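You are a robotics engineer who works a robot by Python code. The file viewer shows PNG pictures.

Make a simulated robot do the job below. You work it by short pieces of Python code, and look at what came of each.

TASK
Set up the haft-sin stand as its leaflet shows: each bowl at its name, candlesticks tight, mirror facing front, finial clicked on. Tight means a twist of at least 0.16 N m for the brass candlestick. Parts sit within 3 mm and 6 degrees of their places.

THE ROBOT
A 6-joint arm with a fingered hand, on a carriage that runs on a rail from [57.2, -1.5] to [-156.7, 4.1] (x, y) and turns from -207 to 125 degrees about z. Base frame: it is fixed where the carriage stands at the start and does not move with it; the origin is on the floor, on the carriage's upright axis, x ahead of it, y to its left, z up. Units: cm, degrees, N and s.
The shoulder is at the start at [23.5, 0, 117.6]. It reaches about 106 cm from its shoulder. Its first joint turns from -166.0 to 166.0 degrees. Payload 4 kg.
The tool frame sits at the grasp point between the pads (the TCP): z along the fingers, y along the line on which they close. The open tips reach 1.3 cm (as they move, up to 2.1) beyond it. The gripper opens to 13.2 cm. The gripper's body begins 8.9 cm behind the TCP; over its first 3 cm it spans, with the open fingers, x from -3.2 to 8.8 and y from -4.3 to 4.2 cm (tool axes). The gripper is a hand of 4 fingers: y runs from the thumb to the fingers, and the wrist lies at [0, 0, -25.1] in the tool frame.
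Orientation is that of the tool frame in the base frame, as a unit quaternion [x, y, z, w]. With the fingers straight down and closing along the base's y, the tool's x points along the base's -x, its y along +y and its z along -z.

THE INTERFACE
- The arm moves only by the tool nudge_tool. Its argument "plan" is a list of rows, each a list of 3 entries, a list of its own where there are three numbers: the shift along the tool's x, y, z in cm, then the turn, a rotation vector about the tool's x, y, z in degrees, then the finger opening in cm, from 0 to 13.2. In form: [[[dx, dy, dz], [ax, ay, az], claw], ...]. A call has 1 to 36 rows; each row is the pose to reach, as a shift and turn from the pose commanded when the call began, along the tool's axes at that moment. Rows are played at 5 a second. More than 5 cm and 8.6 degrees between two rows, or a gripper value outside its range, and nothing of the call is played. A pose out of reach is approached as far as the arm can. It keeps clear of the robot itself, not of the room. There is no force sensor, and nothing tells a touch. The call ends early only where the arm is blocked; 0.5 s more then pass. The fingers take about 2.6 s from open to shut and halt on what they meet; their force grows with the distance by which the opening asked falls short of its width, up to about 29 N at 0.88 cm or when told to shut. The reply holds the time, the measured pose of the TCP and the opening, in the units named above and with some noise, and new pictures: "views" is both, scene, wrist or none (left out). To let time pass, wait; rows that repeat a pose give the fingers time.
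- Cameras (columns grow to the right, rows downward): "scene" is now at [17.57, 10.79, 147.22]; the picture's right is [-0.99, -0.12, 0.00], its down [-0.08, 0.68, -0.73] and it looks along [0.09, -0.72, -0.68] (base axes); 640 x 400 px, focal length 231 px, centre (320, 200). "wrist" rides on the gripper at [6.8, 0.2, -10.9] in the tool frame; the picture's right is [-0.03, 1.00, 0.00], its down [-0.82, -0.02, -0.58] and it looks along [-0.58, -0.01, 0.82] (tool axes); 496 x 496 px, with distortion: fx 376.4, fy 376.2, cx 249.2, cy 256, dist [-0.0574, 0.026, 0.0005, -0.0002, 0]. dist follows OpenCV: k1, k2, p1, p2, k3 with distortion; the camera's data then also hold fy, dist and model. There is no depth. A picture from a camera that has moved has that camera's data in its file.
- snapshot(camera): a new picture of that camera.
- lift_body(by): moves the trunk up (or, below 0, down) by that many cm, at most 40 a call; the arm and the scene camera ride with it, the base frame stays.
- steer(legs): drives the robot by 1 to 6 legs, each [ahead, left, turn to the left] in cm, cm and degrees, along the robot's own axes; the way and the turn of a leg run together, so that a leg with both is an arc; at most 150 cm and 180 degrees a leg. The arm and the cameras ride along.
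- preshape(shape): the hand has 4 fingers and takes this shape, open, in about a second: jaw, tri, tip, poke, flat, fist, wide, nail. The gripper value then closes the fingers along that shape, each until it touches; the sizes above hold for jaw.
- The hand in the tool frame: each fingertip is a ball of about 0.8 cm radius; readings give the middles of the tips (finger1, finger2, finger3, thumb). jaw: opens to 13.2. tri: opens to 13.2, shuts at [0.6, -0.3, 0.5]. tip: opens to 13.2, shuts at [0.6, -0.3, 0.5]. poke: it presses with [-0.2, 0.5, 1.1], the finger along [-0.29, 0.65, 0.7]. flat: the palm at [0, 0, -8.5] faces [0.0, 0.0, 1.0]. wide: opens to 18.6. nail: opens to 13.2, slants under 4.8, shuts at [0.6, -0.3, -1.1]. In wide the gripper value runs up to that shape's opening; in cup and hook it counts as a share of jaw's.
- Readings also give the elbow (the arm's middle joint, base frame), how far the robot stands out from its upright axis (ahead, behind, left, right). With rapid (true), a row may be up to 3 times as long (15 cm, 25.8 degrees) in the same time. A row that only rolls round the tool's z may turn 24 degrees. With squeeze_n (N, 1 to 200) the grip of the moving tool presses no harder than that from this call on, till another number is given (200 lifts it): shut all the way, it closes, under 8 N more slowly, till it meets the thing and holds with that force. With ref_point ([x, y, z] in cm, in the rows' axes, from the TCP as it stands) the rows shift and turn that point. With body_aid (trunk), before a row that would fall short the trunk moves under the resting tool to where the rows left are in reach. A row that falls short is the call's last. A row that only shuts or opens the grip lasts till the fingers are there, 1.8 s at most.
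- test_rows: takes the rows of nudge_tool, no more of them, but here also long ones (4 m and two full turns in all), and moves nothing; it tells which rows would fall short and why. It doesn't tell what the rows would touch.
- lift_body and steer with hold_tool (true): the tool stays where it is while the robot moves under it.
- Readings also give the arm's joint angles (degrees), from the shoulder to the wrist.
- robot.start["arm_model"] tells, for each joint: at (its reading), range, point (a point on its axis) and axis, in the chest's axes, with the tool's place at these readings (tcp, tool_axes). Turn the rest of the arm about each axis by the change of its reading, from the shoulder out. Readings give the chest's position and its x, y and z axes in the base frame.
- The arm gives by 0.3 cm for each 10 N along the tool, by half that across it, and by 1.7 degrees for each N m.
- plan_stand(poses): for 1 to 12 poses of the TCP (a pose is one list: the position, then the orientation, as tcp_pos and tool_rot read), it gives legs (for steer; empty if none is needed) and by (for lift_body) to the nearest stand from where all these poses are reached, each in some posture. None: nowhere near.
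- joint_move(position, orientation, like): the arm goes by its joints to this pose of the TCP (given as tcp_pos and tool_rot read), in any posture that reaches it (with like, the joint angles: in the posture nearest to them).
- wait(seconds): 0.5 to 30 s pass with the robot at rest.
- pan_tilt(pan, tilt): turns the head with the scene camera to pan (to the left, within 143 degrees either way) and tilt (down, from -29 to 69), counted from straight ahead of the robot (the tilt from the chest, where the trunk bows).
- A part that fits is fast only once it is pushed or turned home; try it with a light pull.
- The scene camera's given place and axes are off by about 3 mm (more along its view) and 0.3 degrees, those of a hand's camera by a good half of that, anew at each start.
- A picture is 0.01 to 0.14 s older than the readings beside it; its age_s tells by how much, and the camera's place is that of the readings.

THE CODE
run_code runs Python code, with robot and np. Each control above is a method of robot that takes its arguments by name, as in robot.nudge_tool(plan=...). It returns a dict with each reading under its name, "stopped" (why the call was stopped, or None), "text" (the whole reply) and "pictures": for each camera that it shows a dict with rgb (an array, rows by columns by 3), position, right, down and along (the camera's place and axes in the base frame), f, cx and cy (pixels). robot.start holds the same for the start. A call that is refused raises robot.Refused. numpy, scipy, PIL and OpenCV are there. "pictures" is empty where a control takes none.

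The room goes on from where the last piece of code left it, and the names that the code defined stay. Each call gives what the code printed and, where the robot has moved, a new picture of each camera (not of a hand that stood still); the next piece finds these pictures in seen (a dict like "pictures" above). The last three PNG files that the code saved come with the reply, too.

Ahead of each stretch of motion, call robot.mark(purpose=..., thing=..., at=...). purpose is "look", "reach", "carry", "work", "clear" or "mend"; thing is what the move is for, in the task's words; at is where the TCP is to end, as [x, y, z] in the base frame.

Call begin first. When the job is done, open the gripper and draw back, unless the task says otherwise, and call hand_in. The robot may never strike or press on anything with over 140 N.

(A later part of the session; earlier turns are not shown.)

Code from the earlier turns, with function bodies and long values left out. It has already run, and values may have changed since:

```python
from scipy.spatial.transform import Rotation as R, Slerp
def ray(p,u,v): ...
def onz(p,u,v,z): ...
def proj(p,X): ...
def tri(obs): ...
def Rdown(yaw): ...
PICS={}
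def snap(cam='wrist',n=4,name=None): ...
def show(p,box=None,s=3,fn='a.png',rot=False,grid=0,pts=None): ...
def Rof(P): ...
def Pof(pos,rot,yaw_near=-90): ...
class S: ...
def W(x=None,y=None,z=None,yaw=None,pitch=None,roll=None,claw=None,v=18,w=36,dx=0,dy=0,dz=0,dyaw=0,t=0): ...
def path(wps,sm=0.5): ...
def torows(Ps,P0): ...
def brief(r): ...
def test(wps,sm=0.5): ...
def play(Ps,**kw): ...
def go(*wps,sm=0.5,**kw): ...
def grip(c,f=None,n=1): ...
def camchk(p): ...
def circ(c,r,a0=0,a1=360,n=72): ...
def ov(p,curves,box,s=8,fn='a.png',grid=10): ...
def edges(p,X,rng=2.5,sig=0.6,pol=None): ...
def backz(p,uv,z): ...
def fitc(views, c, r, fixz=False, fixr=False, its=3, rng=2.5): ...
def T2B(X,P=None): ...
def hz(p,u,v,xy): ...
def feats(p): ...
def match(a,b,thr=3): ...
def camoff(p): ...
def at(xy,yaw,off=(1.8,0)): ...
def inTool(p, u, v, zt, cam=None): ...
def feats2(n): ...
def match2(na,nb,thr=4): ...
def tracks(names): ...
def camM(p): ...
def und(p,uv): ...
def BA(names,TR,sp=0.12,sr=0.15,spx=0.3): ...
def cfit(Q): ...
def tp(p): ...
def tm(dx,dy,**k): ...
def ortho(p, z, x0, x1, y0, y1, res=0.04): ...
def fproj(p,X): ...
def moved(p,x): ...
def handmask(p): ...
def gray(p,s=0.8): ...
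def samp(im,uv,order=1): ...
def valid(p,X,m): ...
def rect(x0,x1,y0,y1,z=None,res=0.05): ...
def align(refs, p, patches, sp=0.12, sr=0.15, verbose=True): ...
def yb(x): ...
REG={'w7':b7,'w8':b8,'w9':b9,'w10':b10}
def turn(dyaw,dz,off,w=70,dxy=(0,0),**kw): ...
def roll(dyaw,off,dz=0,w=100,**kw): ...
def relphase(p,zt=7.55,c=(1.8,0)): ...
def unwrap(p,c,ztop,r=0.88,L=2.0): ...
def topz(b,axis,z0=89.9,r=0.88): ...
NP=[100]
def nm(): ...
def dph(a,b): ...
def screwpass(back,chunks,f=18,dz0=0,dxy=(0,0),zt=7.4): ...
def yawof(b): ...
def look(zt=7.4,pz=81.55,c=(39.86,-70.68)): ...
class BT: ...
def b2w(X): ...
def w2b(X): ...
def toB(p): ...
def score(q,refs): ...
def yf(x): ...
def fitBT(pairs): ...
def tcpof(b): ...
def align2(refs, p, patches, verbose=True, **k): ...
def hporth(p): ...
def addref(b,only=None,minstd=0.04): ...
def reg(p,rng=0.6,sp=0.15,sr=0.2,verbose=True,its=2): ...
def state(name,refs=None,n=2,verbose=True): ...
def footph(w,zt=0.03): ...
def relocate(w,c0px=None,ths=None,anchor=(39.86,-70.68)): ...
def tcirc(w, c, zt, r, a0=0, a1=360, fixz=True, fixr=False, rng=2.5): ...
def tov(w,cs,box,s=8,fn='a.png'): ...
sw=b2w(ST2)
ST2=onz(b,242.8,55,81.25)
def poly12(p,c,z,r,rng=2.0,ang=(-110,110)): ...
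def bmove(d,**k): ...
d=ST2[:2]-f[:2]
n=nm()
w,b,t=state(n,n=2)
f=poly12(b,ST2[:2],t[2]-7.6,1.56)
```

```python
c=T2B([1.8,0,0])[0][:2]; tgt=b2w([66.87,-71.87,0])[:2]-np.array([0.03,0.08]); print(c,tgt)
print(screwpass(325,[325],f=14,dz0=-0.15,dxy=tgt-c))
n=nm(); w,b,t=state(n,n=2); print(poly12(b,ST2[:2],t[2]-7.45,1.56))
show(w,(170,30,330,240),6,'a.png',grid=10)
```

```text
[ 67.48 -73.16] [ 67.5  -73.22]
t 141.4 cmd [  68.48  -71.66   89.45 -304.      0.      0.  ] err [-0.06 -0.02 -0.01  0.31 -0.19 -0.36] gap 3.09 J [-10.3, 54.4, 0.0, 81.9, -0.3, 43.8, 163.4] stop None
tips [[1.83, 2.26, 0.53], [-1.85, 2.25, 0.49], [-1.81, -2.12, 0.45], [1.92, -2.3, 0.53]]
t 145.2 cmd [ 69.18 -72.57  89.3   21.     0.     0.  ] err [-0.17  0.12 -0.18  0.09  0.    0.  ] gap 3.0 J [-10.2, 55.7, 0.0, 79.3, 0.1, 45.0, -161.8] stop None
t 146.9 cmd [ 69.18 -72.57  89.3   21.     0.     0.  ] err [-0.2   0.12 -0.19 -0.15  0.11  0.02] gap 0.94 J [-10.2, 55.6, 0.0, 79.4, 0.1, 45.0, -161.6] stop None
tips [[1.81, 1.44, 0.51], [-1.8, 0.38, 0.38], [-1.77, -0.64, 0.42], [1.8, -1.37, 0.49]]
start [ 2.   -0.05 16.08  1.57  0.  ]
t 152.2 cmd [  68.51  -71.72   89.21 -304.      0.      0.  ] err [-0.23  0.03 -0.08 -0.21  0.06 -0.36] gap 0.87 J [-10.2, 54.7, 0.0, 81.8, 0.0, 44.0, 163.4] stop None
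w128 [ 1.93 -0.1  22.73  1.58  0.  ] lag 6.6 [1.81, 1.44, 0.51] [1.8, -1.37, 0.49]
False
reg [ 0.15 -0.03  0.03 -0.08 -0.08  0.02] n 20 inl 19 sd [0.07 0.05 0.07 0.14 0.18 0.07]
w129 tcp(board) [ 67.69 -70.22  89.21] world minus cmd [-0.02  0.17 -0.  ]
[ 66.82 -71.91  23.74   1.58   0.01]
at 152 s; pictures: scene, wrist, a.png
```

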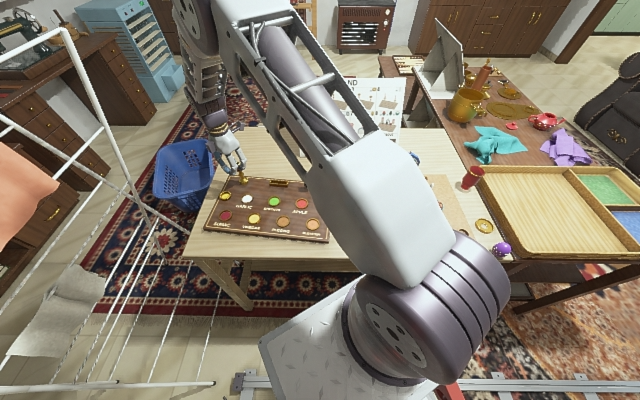

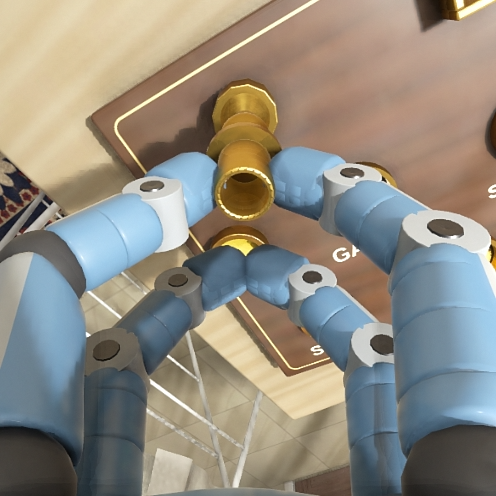

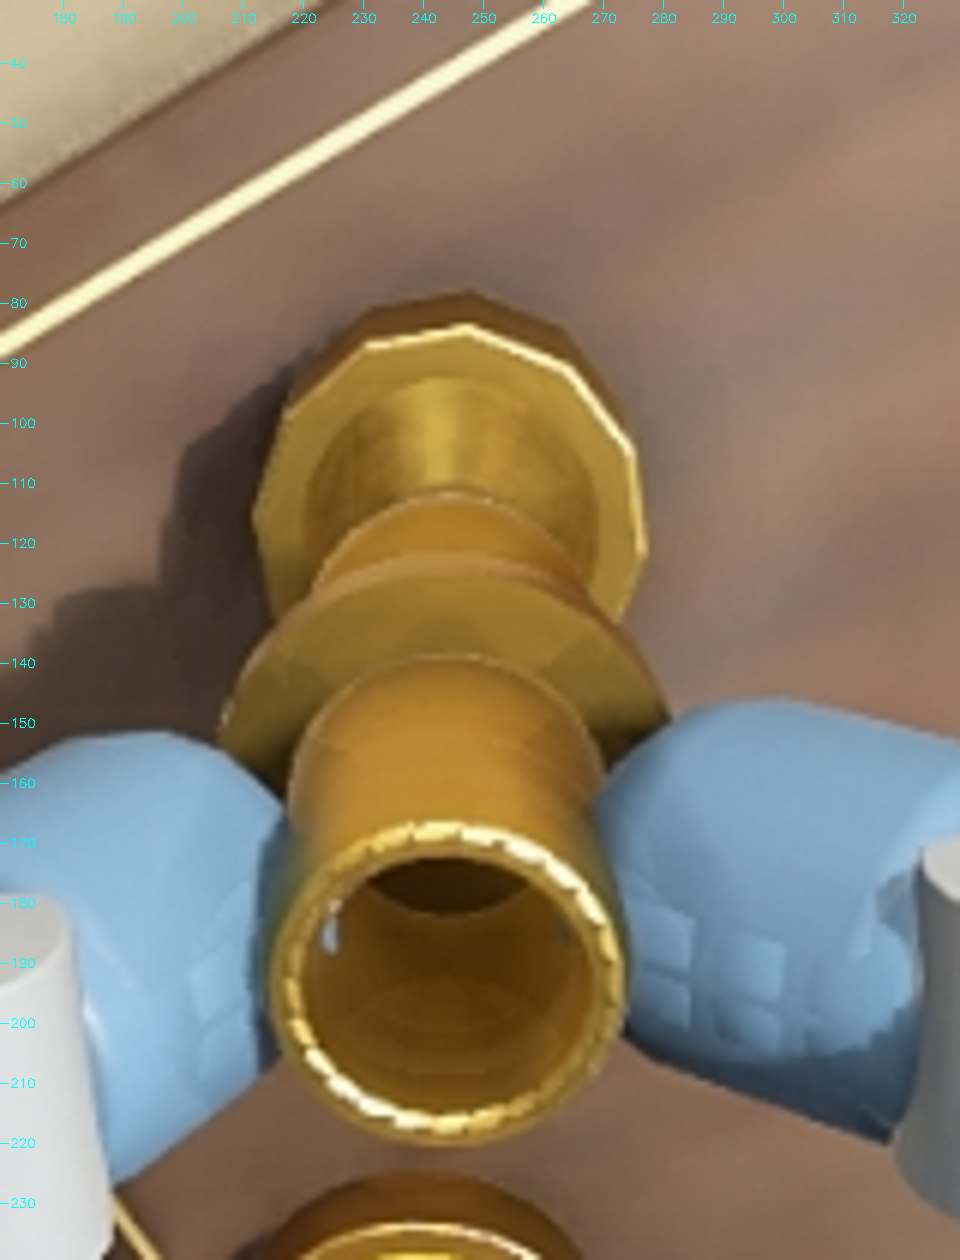

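```python
res=screwpass(325,[165,160],f=14,dz0=0.0,dxy=(-0.1,0.0)); print(res)
n=nm(); w,b,t=state(n,n=2); print(poly12(b,ST2[:2],t[2]-7.45,1.56))
show(w,(170,30,330,240),6,'a.png',grid=10)
```

```text
t 153.8 cmd [  68.51  -71.72   89.21 -304.      0.      0.  ] err [-0.19  0.02 -0.04  0.21  0.06 -0.36] gap 2.87 J [-10.1, 54.7, 0.0, 81.7, 0.0, 43.9, 163.1] stop None
tips [[1.79, 2.33, 0.5], [-1.74, 2.28, 0.57], [-1.82, -2.24, 0.45], [1.85, -2.28, 0.57]]
t 157.6 cmd [ 69.08 -72.57  89.21  21.     0.     0.  ] err [-0.    0.01 -0.2   0.2  -0.02  0.11] gap 2.92 J [-10.2, 55.8, 0.0, 79.3, 0.0, 44.8, -161.9] stop None
t 159.1 cmd [ 69.08 -72.57  89.21  21.     0.     0.  ] err [-0.03  0.01 -0.19 -0.02  0.    0.  ] gap 0.75 J [-10.2, 55.8, 0.0, 79.3, 0.0, 44.8, -161.7] stop None
tips [[1.85, 1.58, 0.48], [-1.8, 0.56, 0.64], [-1.72, -0.66, 0.63], [1.92, -1.53, 0.44]]
start [ 1.91  0.03 27.51  1.58  0.01]
t 162.2 cmd [  65.95  -74.27   89.16 -144.      0.      0.  ] err [-0.12  0.04 -0.13  0.    0.07  0.14] gap 0.89 J [-7.0, 55.2, 0.0, 80.9, -0.1, 44.0, 0.3] stop None
w131 [ 1.86 -0.01  5.28  1.57  0.01] lag 7.8 [1.76, 1.42, 0.37] [1.84, -1.38, 0.34]
True
reg [ 0.39 -0.13  0.09 -0.09 -0.22  0.16] n 6 inl 6 sd [0.07 0.08 0.14 0.18 0.18 0.15]
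w132 tcp(board) [ 65.47 -73.06  89.13] world minus cmd [ 0.1   0.07 -0.04]
[ 66.85 -71.84  15.43   1.56   0.01]
at 162 s; pictures: scene, wrist, a.png
```

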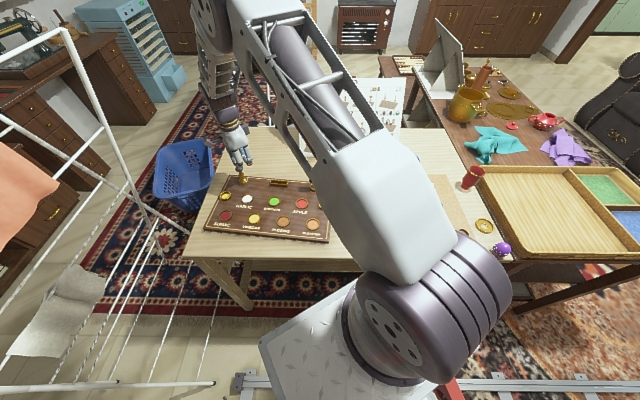

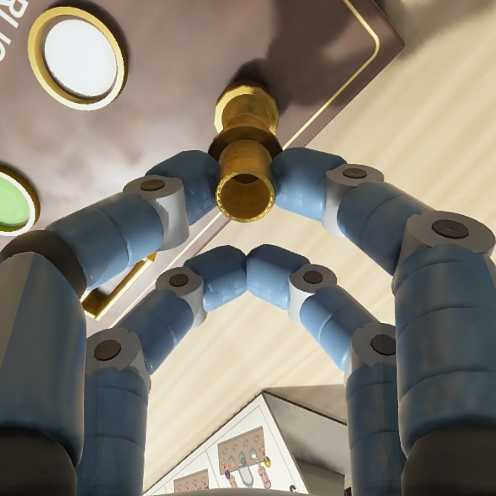

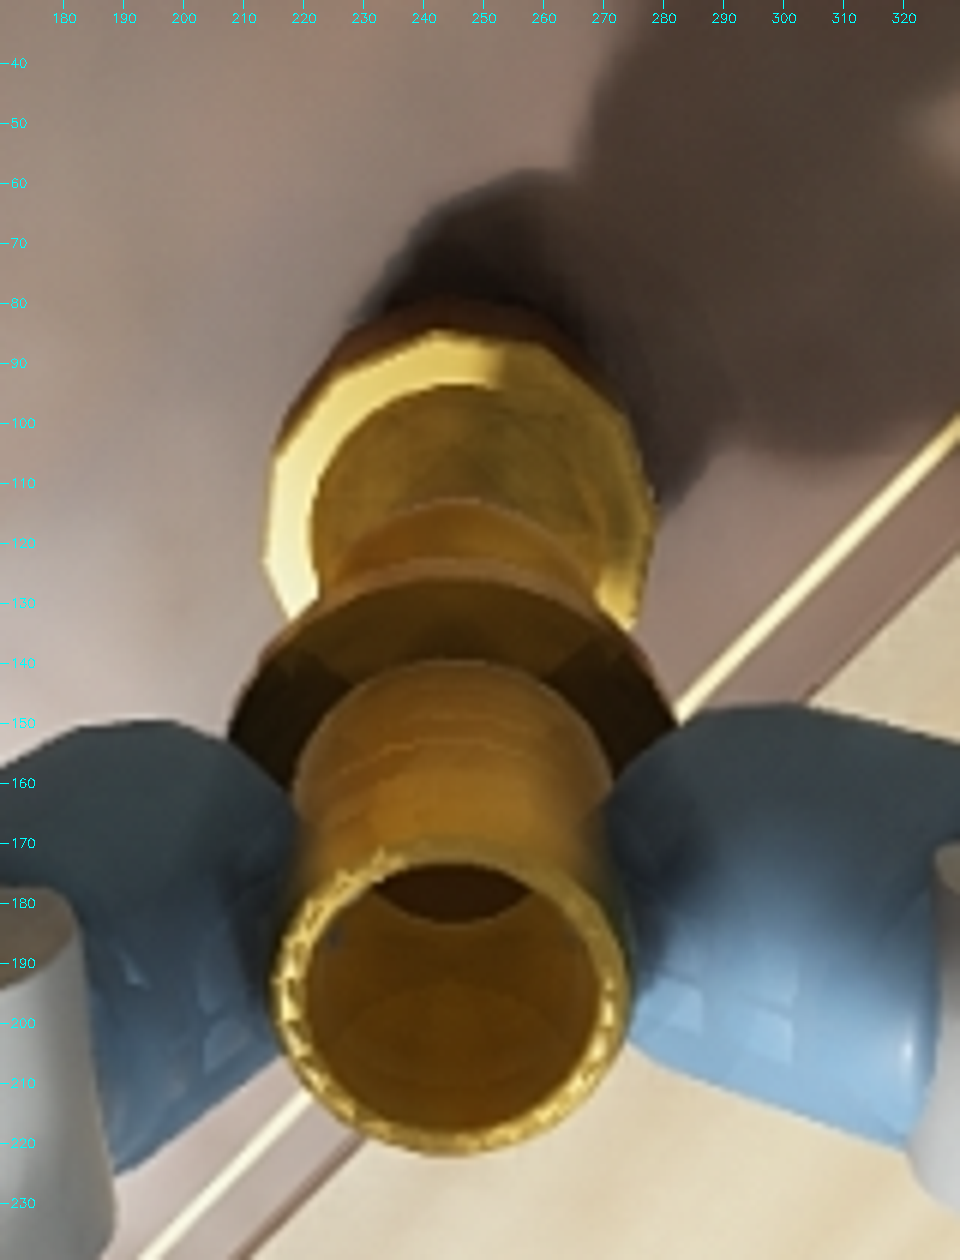

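```python
res=screwpass(0,[160]); print(res)
n=nm(); w,b,t=state(n,n=2); print(poly12(b,ST2[:2],t[2]-7.45,1.56),tcirc(w,inTool(w,245,195,-0.6),-0.6,0.92,110,250))
show(w,(170,30,330,240),6,'a.png',grid=10)
```

```text
start [ 1.86 -0.01  5.1   1.57  0.01]
t 165.3 cmd [  68.41  -71.72   89.12 -304.      0.      0.  ] err [-0.07  0.01 -0.25 -0.31  0.2   0.11] gap 0.83 J [-10.1, 54.7, 0.0, 82.1, 0.3, 43.2, 163.3] stop None
w134 [1.86 0.04 7.03 1.58 0.01] lag 1.9 [1.82, 1.49, 0.53] [1.89, -1.32, 0.48]
False
reg [ 0.08 -0.01 -0.04 -0.13 -0.02  0.16] n 24 inl 22 sd [0.07 0.05 0.07 0.14 0.18 0.07]
w135 tcp(board) [ 67.75 -70.3   89.03] world minus cmd [ 0.13  0.08 -0.09]
circle [ 1.77 -0.04  0.6   0.84] mad 0.008 n [68]
[ 66.83 -71.88   7.73   1.59   0.  ] [ 1.77  0.04 -0.6   0.84]
at 165 s; pictures: scene, wrist, a.png
```

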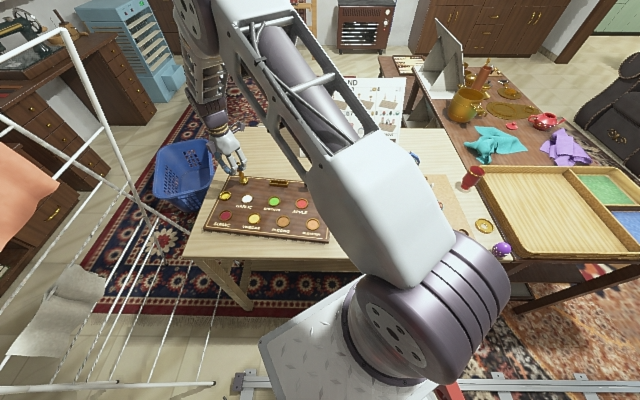

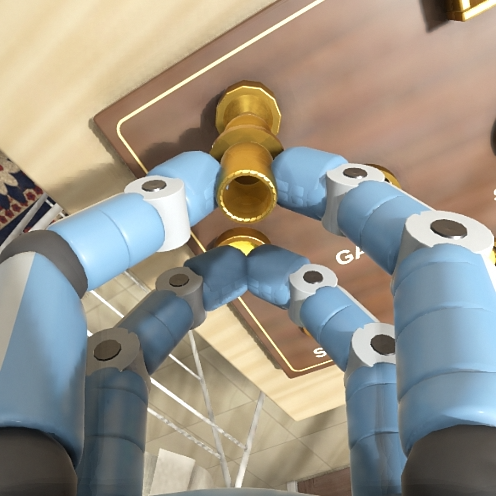

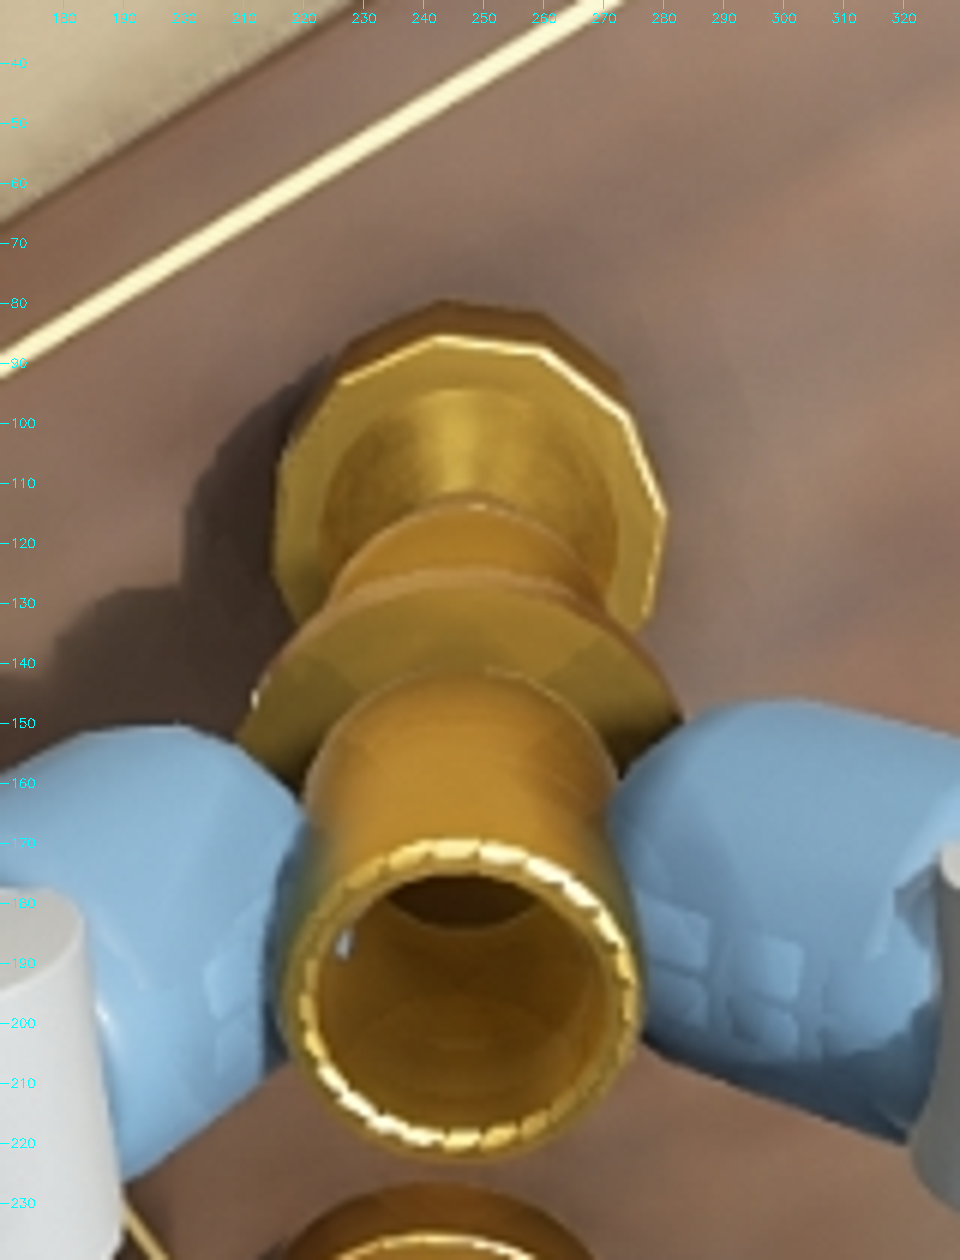

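```python
def screwpass(back,chunks,f=18,dz0=0,dxy=(0,0),zt=7.4):
    if back:
        grip(3.0); turn(back,dz0,(1.8,0),w=110,dxy=dxy,rapid=True); grip(0,f,n=7)
    ph=relphase(snap('wrist',2,nm()),zt); print('start',ph); ph=ph[2]
    for c in chunks:
        r=turn(-c,-0.1*c/360,(1.8,0),w=75,rapid=True); n=nm(); q=relphase(snap('wrist',2,n),zt); d=dph(ph,q[2]); ph=q[2]
        print(n,q,'lag',round(d,1),r['fingertips'][0],r['fingertips'][3])
        if abs(d)>6: return True
    return False
res=screwpass(325,[105,75,75,70],f=15); print(res)
show(PICS['w%d'%NP[0]],(170,30,330,240),6,'a.png',grid=10)
```

```text
t 166.7 cmd [  68.41  -71.72   89.12 -304.      0.      0.  ] err [-0.11 -0.03 -0.23  0.05  0.1   0.05] gap 2.99 J [-10.1, 54.7, 0.0, 82.1, 0.2, 43.2, 163.1] stop None
tips [[1.79, 2.33, 0.51], [-1.78, 2.23, 0.4], [-1.83, -2.24, 0.56], [1.81, -2.31, 0.58]]
t 170.6 cmd [ 69.08 -72.57  89.12  21.     0.     0.  ] err [-0.36 -0.05 -0.1   0.32  0.    0.  ] gap 2.99 J [-10.0, 55.8, 0.0, 79.5, -0.1, 44.7, -162.1] stop None
t 172.7 cmd [ 69.08 -72.57  89.12  21.     0.     0.  ] err [-0.38 -0.06 -0.15  0.09 -0.11 -0.02] gap 0.69 J [-10.0, 55.8, 0.0, 79.5, 0.0, 44.7, -161.9] stop None
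tips [[1.79, 1.48, 0.52], [-1.81, 0.59, 0.43], [-1.73, -0.35, 0.41], [1.78, -1.37, 0.47]]
start [ 1.66  0.05 10.86  1.59  0.01]
t 175.0 cmd [ 67.59 -75.01  89.09 -84.     0.     0.  ] err [-0.19  0.08 -0.04 -0.09 -0.26  0.23] gap 0.72 J [-7.8, 57.2, 0.0, 76.6, -0.1, 46.6, -59.0] stop None
w137 [ 1.76  0.04 19.6   1.59  0.  ] lag 8.7 [1.79, 1.48, 0.52] [1.95, -1.29, 0.5]
True
at 175 s; pictures: scene, wrist, a.png
```

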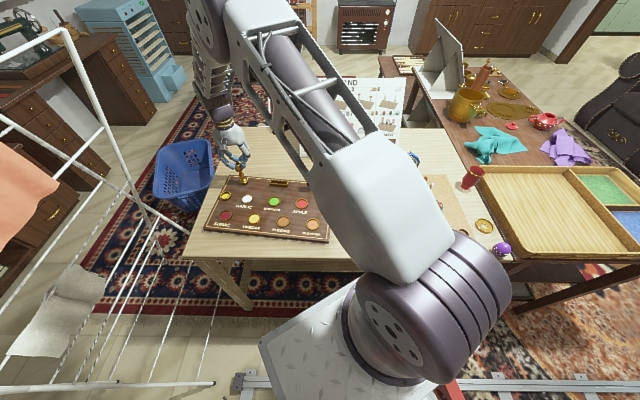

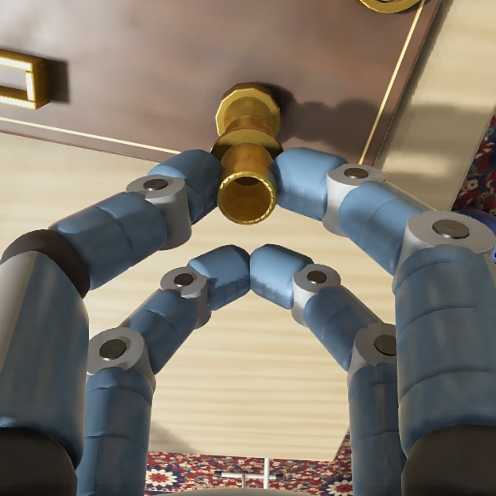

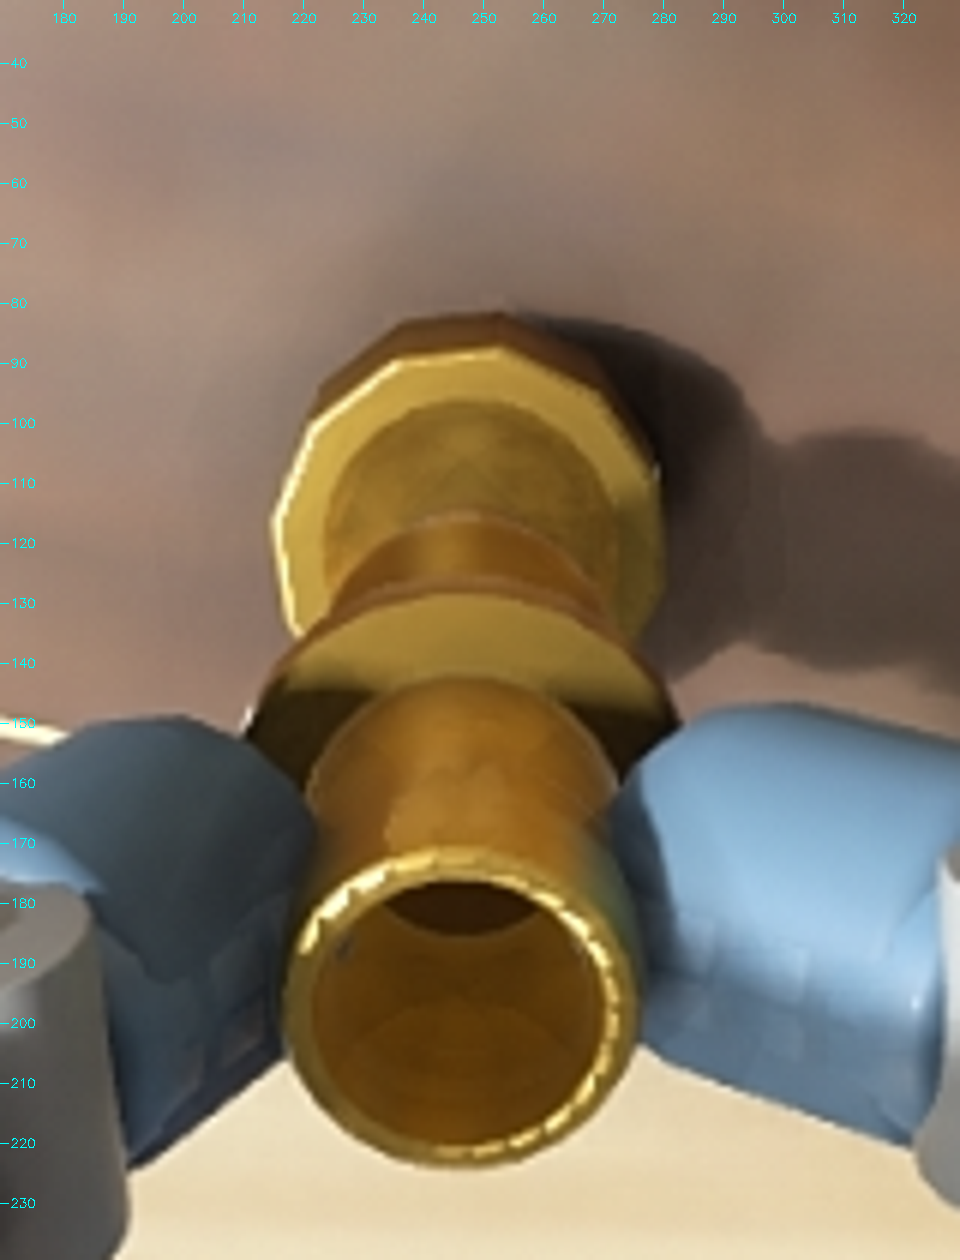

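```python
res=screwpass(0,[75,75,70]); print(res)
show(PICS['w%d'%NP[0]],(170,30,330,240),6,'a.png',grid=10)
```

```text
start [ 1.76  0.04 19.26  1.59  0.  ]
t 176.9 cmd [  65.72  -73.86   89.07 -159.      0.      0.  ] err [-0.15  0.2  -0.08 -0.13  0.3   0.29] gap 0.74 J [-7.2, 54.8, 0.0, 81.8, -0.1, 43.6, 15.5] stop None
w139 [ 1.83  0.08 21.34  1.55  0.01] lag 2.1 [1.86, 1.4, 0.48] [1.95, -1.29, 0.5]
t 178.7 cmd [  66.34  -71.76   89.05 -234.      0.      0.  ] err [-0.27  0.32 -0.08 -0.1  -0.2   0.1 ] gap 0.72 J [-8.7, 53.2, 0.0, 85.8, 0.1, 41.0, 91.9] stop None
w140 [ 2.05  0.02 24.46  1.55  0.01] lag 3.1 [1.86, 1.4, 0.48] [1.73, -1.32, 0.51]
t 180.6 cmd [  68.41  -71.72   89.03 -304.      0.      0.  ] err [-0.18  0.03 -0.18  0.21 -0.05  0.1 ] gap 0.71 J [-10.1, 54.8, 0.0, 82.1, 0.0, 43.0, 163.0] stop None
w141 [1.88 0.02 2.47 1.59 0.  ] lag 8.0 [1.75, 1.53, 0.48] [1.75, -1.27, 0.47]
True
at 181 s; pictures: scene, wrist, a.png
```

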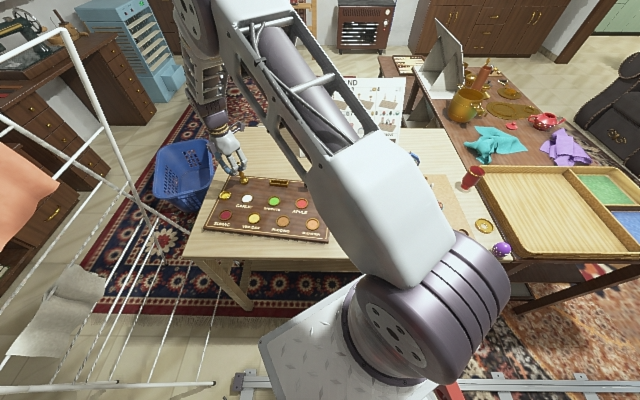

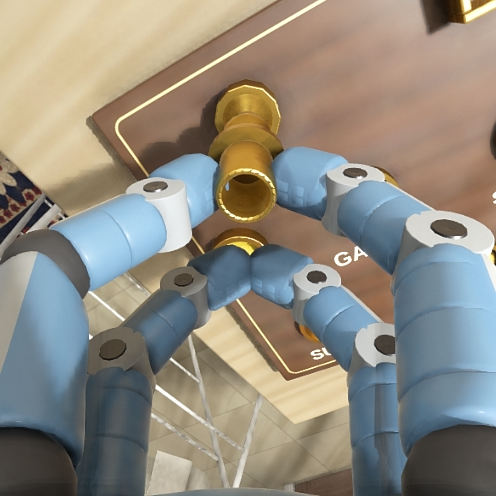

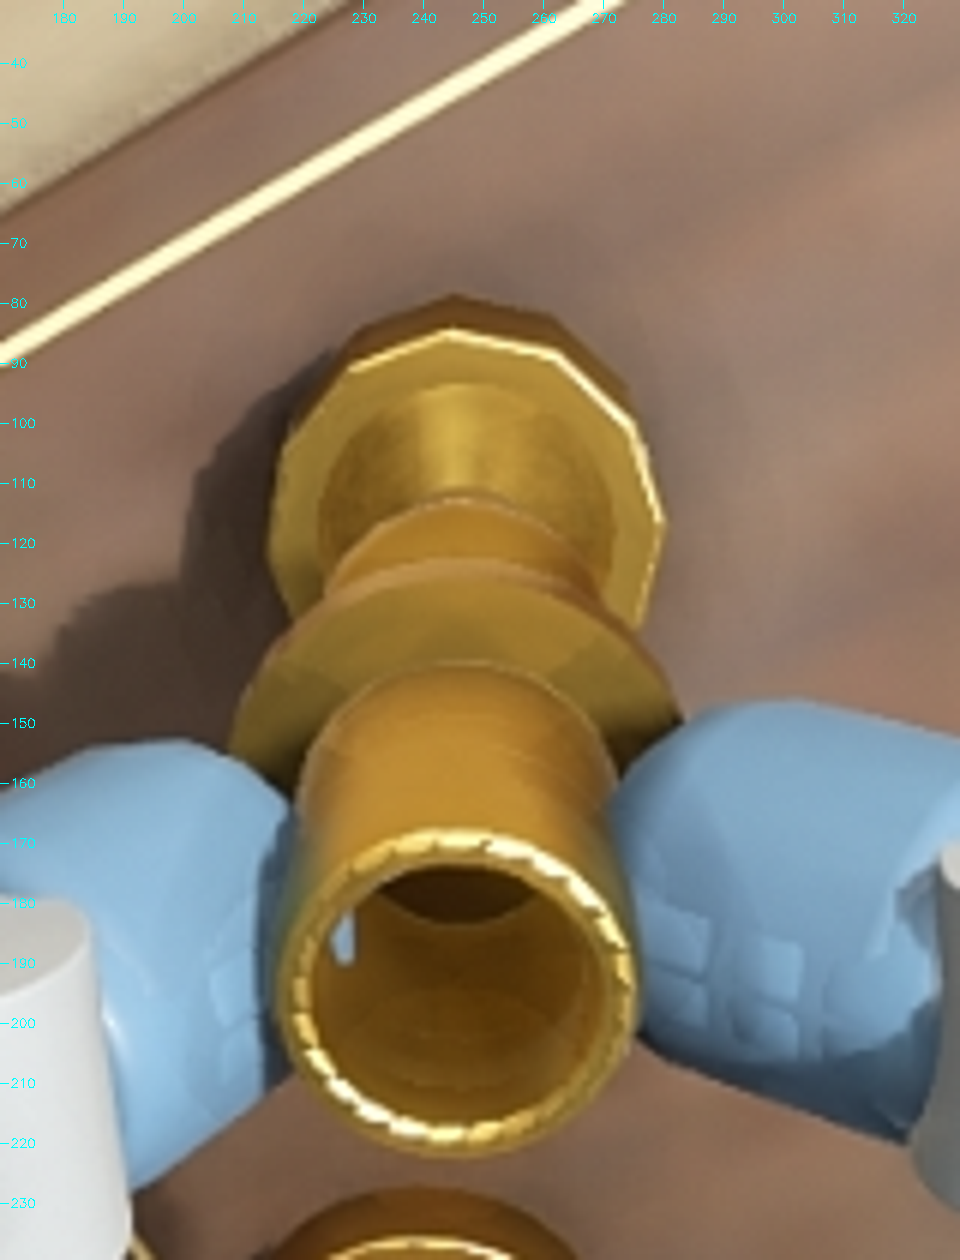

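```python
robot.mark(purpose='work',thing='tighten the second brass candlestick by its foot',at=[67.4,-73.2,81.5])
r=grip(4.3)
n=nm(); w,b,t=state(n,n=2); q=relphase(w,7.4); print(q,poly12(b,ST2[:2],t[2]-7.4,1.56)); print(fitBT([(w,b)]))
r=go(tm(q[0],q[1],dz=-0.3,dyaw=15,v=4),W(z=81.7,yaw=-235,v=6,w=40),sm=0.4)
n=nm(); w=snap('wrist',2,n); show(w,None,2.5,'a.png',grid=20)
for zt in (0,0.15,0.3): print(zt,footph(w,zt))
```

```text
t 182.1 cmd [  68.41  -71.72   89.03 -304.      0.      0.  ] err [-0.18  0.04 -0.18  0.1  -0.16  0.05] gap 4.33 J [-10.1, 54.8, 0.0, 82.0, 0.0, 43.1, 163.1] stop None
tips [[1.78, 3.13, 0.54], [-1.8, 2.88, 0.52], [-1.79, -2.85, 0.53], [1.75, -2.96, 0.47]]
reg [ 0.26  0.25  0.02 -0.04 -0.1   0.36] n 31 inl 29 sd [0.06 0.05 0.06 0.13 0.16 0.07]
w142 tcp(board) [ 67.71 -70.21  88.94] world minus cmd [ 0.1   0.17 -0.09]
[1.89 0.   2.36 1.59 0.  ] [ 66.82 -71.88   4.06   1.59   0.  ]
(array([0.58, 0.9 , 0.  ]), np.float64(-5.103180136771475))
t 184.8 cmd [  67.35  -73.29   81.7  -235.      0.      0.  ] err [-0.03 -0.03 -0.04  0.23 -0.21 -0.15] gap 4.33 J [-8.6, 62.5, 0.0, 78.7, -0.3, 38.6, 92.8] stop None
0 [ 0.1  -0.03 23.99  1.56  0.01]
0.15 [ 0.02 -0.03 24.4   1.57  0.01]
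0.3 [-0.05 -0.08 23.54  1.55  0.01]
at 185 s; pictures: scene, wrist, a.png
```

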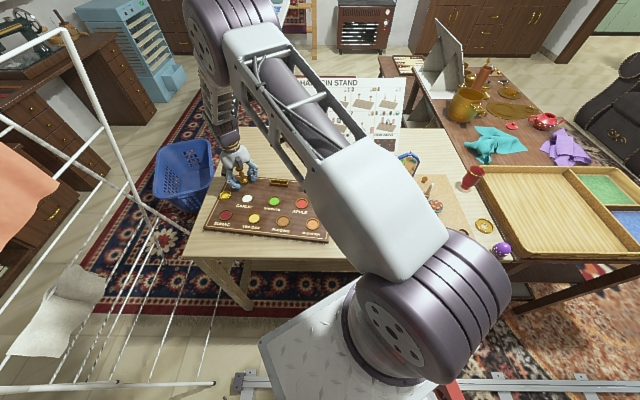

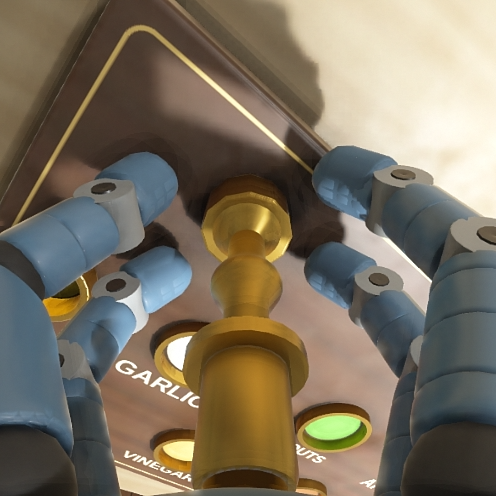

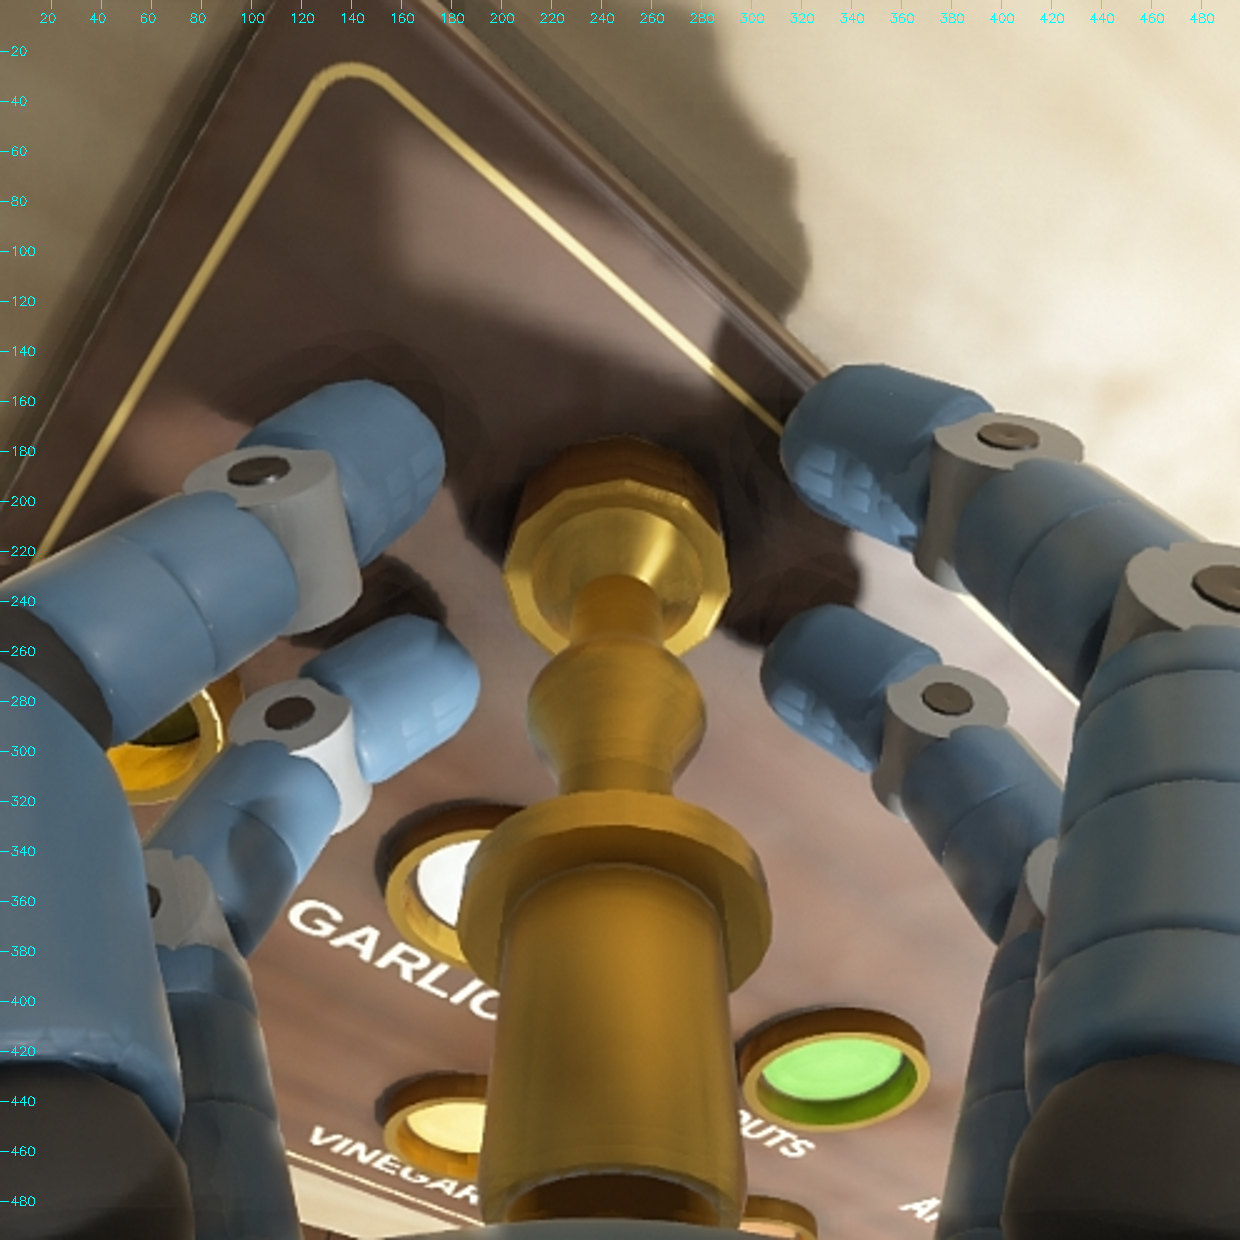

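```python
BT.t=np.array([0.62,0.92,0]); BT.th=-5.05
r=go(W(dz=-0.18,v=1.5),sm=0.2)
r=grip(0,20,n=6)
for k in range(6):
    r=turn(-7,0,(0,0),w=14)
    e=Pof(r['tcp_pos'],R.from_quat(r['tool_rot']),S.P[3])-S.P
    n=nm(); w,b,t=state(n,n=2); rot=yawof(b)[0]+BT.th-yawof(w)[0]
    print('   lag',e[3],yawof(w)[0]-S.P[3],'board turned',-rot,footph(w,0.0),r['fingertips'])
    if e[3]>0.9 or rot>0.8: break
show(w,(100,120,400,320),4,'a.png',grid=20)
```

```text
t 185.6 cmd [  67.35  -73.29   81.52 -235.      0.      0.  ] err [-0.11 -0.12 -0.09 -0.03 -0.31 -0.1 ] gap 4.33 J [-8.6, 62.7, 0.0, 78.6, -0.3, 38.5, 92.9] stop None
t 188.3 cmd [  67.35  -73.29   81.52 -235.      0.      0.  ] err [-0.17  0.03 -0.14  0.23 -0.06 -0.36] gap 0.6 J [-8.6, 62.8, 0.0, 78.6, -0.3, 38.4, 92.7] stop None
tips [[1.88, 0.78, 0.31], [-1.78, 0.76, 0.39], [-1.77, -0.81, 0.32], [1.97, -0.59, 0.3]]
t 190.5 cmd [  67.35  -73.29   81.52 -242.      0.      0.  ] err [-0.18  0.02 -0.12  0.51 -0.31 -0.08] gap 0.57 J [-8.5, 62.7, 0.0, 78.8, 0.0, 38.2, 99.2] stop None
reg [-0.   -0.24 -0.   -0.06  0.03  0.11] n 15 inl 15 sd [0.05 0.01 0.06 0.09 0.15 0.07]
w144 tcp(board) [ 66.8  -71.91  81.36] world minus cmd [-0.14 -0.07 -0.16]
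   lag 0.5052732220287623 0.5677306375786486 board turned -0.1078440793370703 [-0.11 -0.06 24.97  1.61  0.01] [[1.79, 0.64, 0.24], [-1.78, 0.76, 0.39], [-1.77, -0.81, 0.32], [1.95, -0.6, 0.32]]
t 192.0 cmd [  67.35  -73.29   81.52 -249.      0.      0.  ] err [-0.16 -0.14 -0.05  3.4   0.13 -0.22] gap 0.46 J [-8.5, 62.9, 0.0, 78.3, -0.4, 38.9, 103.5] stop None
reg [ 0.03  0.13  0.01 -0.1  -0.19  0.73] n 15 inl 15 sd [0.05 0.01 0.06 0.09 0.15 0.07]
w145 tcp(board) [ 66.83 -71.9   81.43] world minus cmd [-0.12 -0.06 -0.09]
   lag 3.3985471299088488 3.4788100712280254 board turned -0.7259762924819881 [ 0.03 -0.03  9.93  1.59  0.01] [[1.8, 0.69, 0.38], [-1.78, 0.76, 0.39], [-1.72, -0.66, 0.44], [1.85, -0.64, 0.38]]
at 192 s; pictures: scene, wrist, a.png
```

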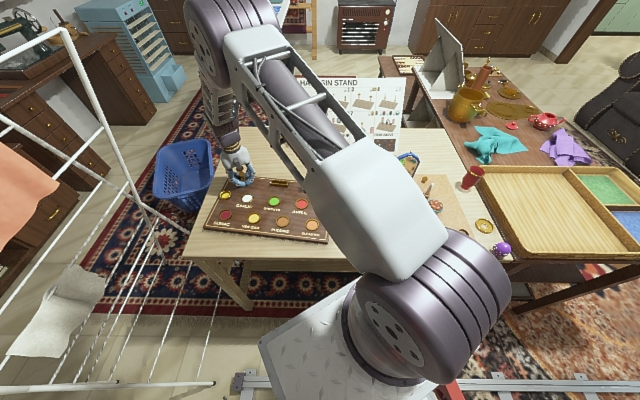

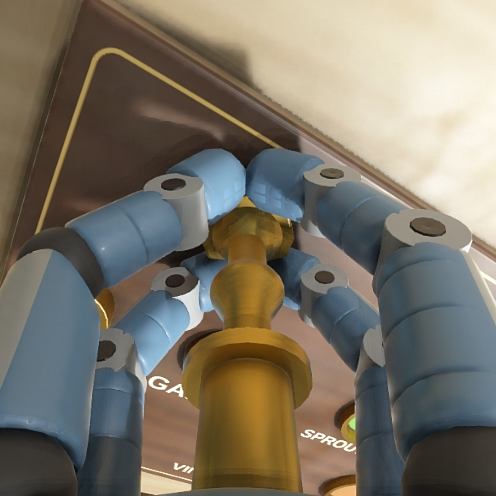

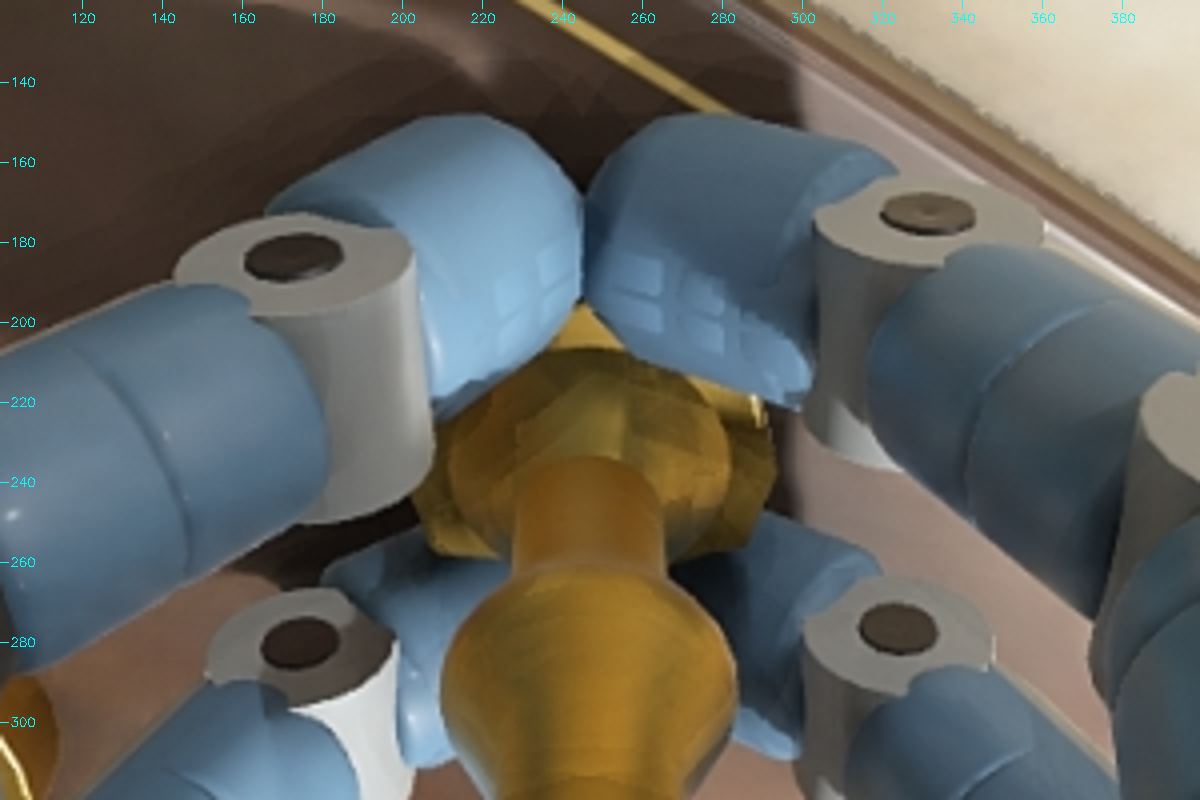

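```python
robot.mark(purpose='clear',thing='second brass candlestick',at=[67.4,-73.3,94])
r=go(W(dyaw=3,claw=5.0,t=0.9),W(t=0.3),W(z=94,v=10),sm=0.3)
n=nm(); w=snap('wrist',3,n); f=poly12(w,onz(w,247,123,81.5)[:2],81.5,1.56); print(f)
b=relocate(w,f,ths=np.arange(-7,-4.4,0.5),anchor=(66.83,-71.88)); REG[n]=b; b146=b; print(poly12(b,[66.83,-71.88],81.5,1.56),addref(b))
show(PICS['w13'],(150,310,370,450),6,'a.png',grid=10); show(PICS['w27'],(210,310,370,480),6,'b.png',grid=10); show(w,None,2.5,'c.png',grid=20)
```

```text
t 195.9 cmd [  67.35  -73.29   94.   -246.      0.      0.  ] err [-0.04 -0.17 -0.03 -0.08  0.03 -0.16] gap 5.0 J [-8.6, 51.3, 0.0, 80.2, -0.2, 48.5, 104.0] stop None
[ 67.32 -73.53  20.13   1.58   0.01]
reg [ 0.32 -0.29 -0.06  0.02  0.19 -0.15] n 56 inl 56 sd [0.03 0.03 0.04 0.08 0.06 0.03]
BT [0.56 1.36 0.  ] -5.774725039333512
reg [ 0.11  0.   -0.05  0.03  0.17  0.06] n 56 inl 56 sd [0.03 0.03 0.04 0.07 0.06 0.03]
[ 66.84 -71.88  27.74   1.59   0.01] 24
at 196 s; pictures: scene, wrist, a.png, b.png, c.png
```

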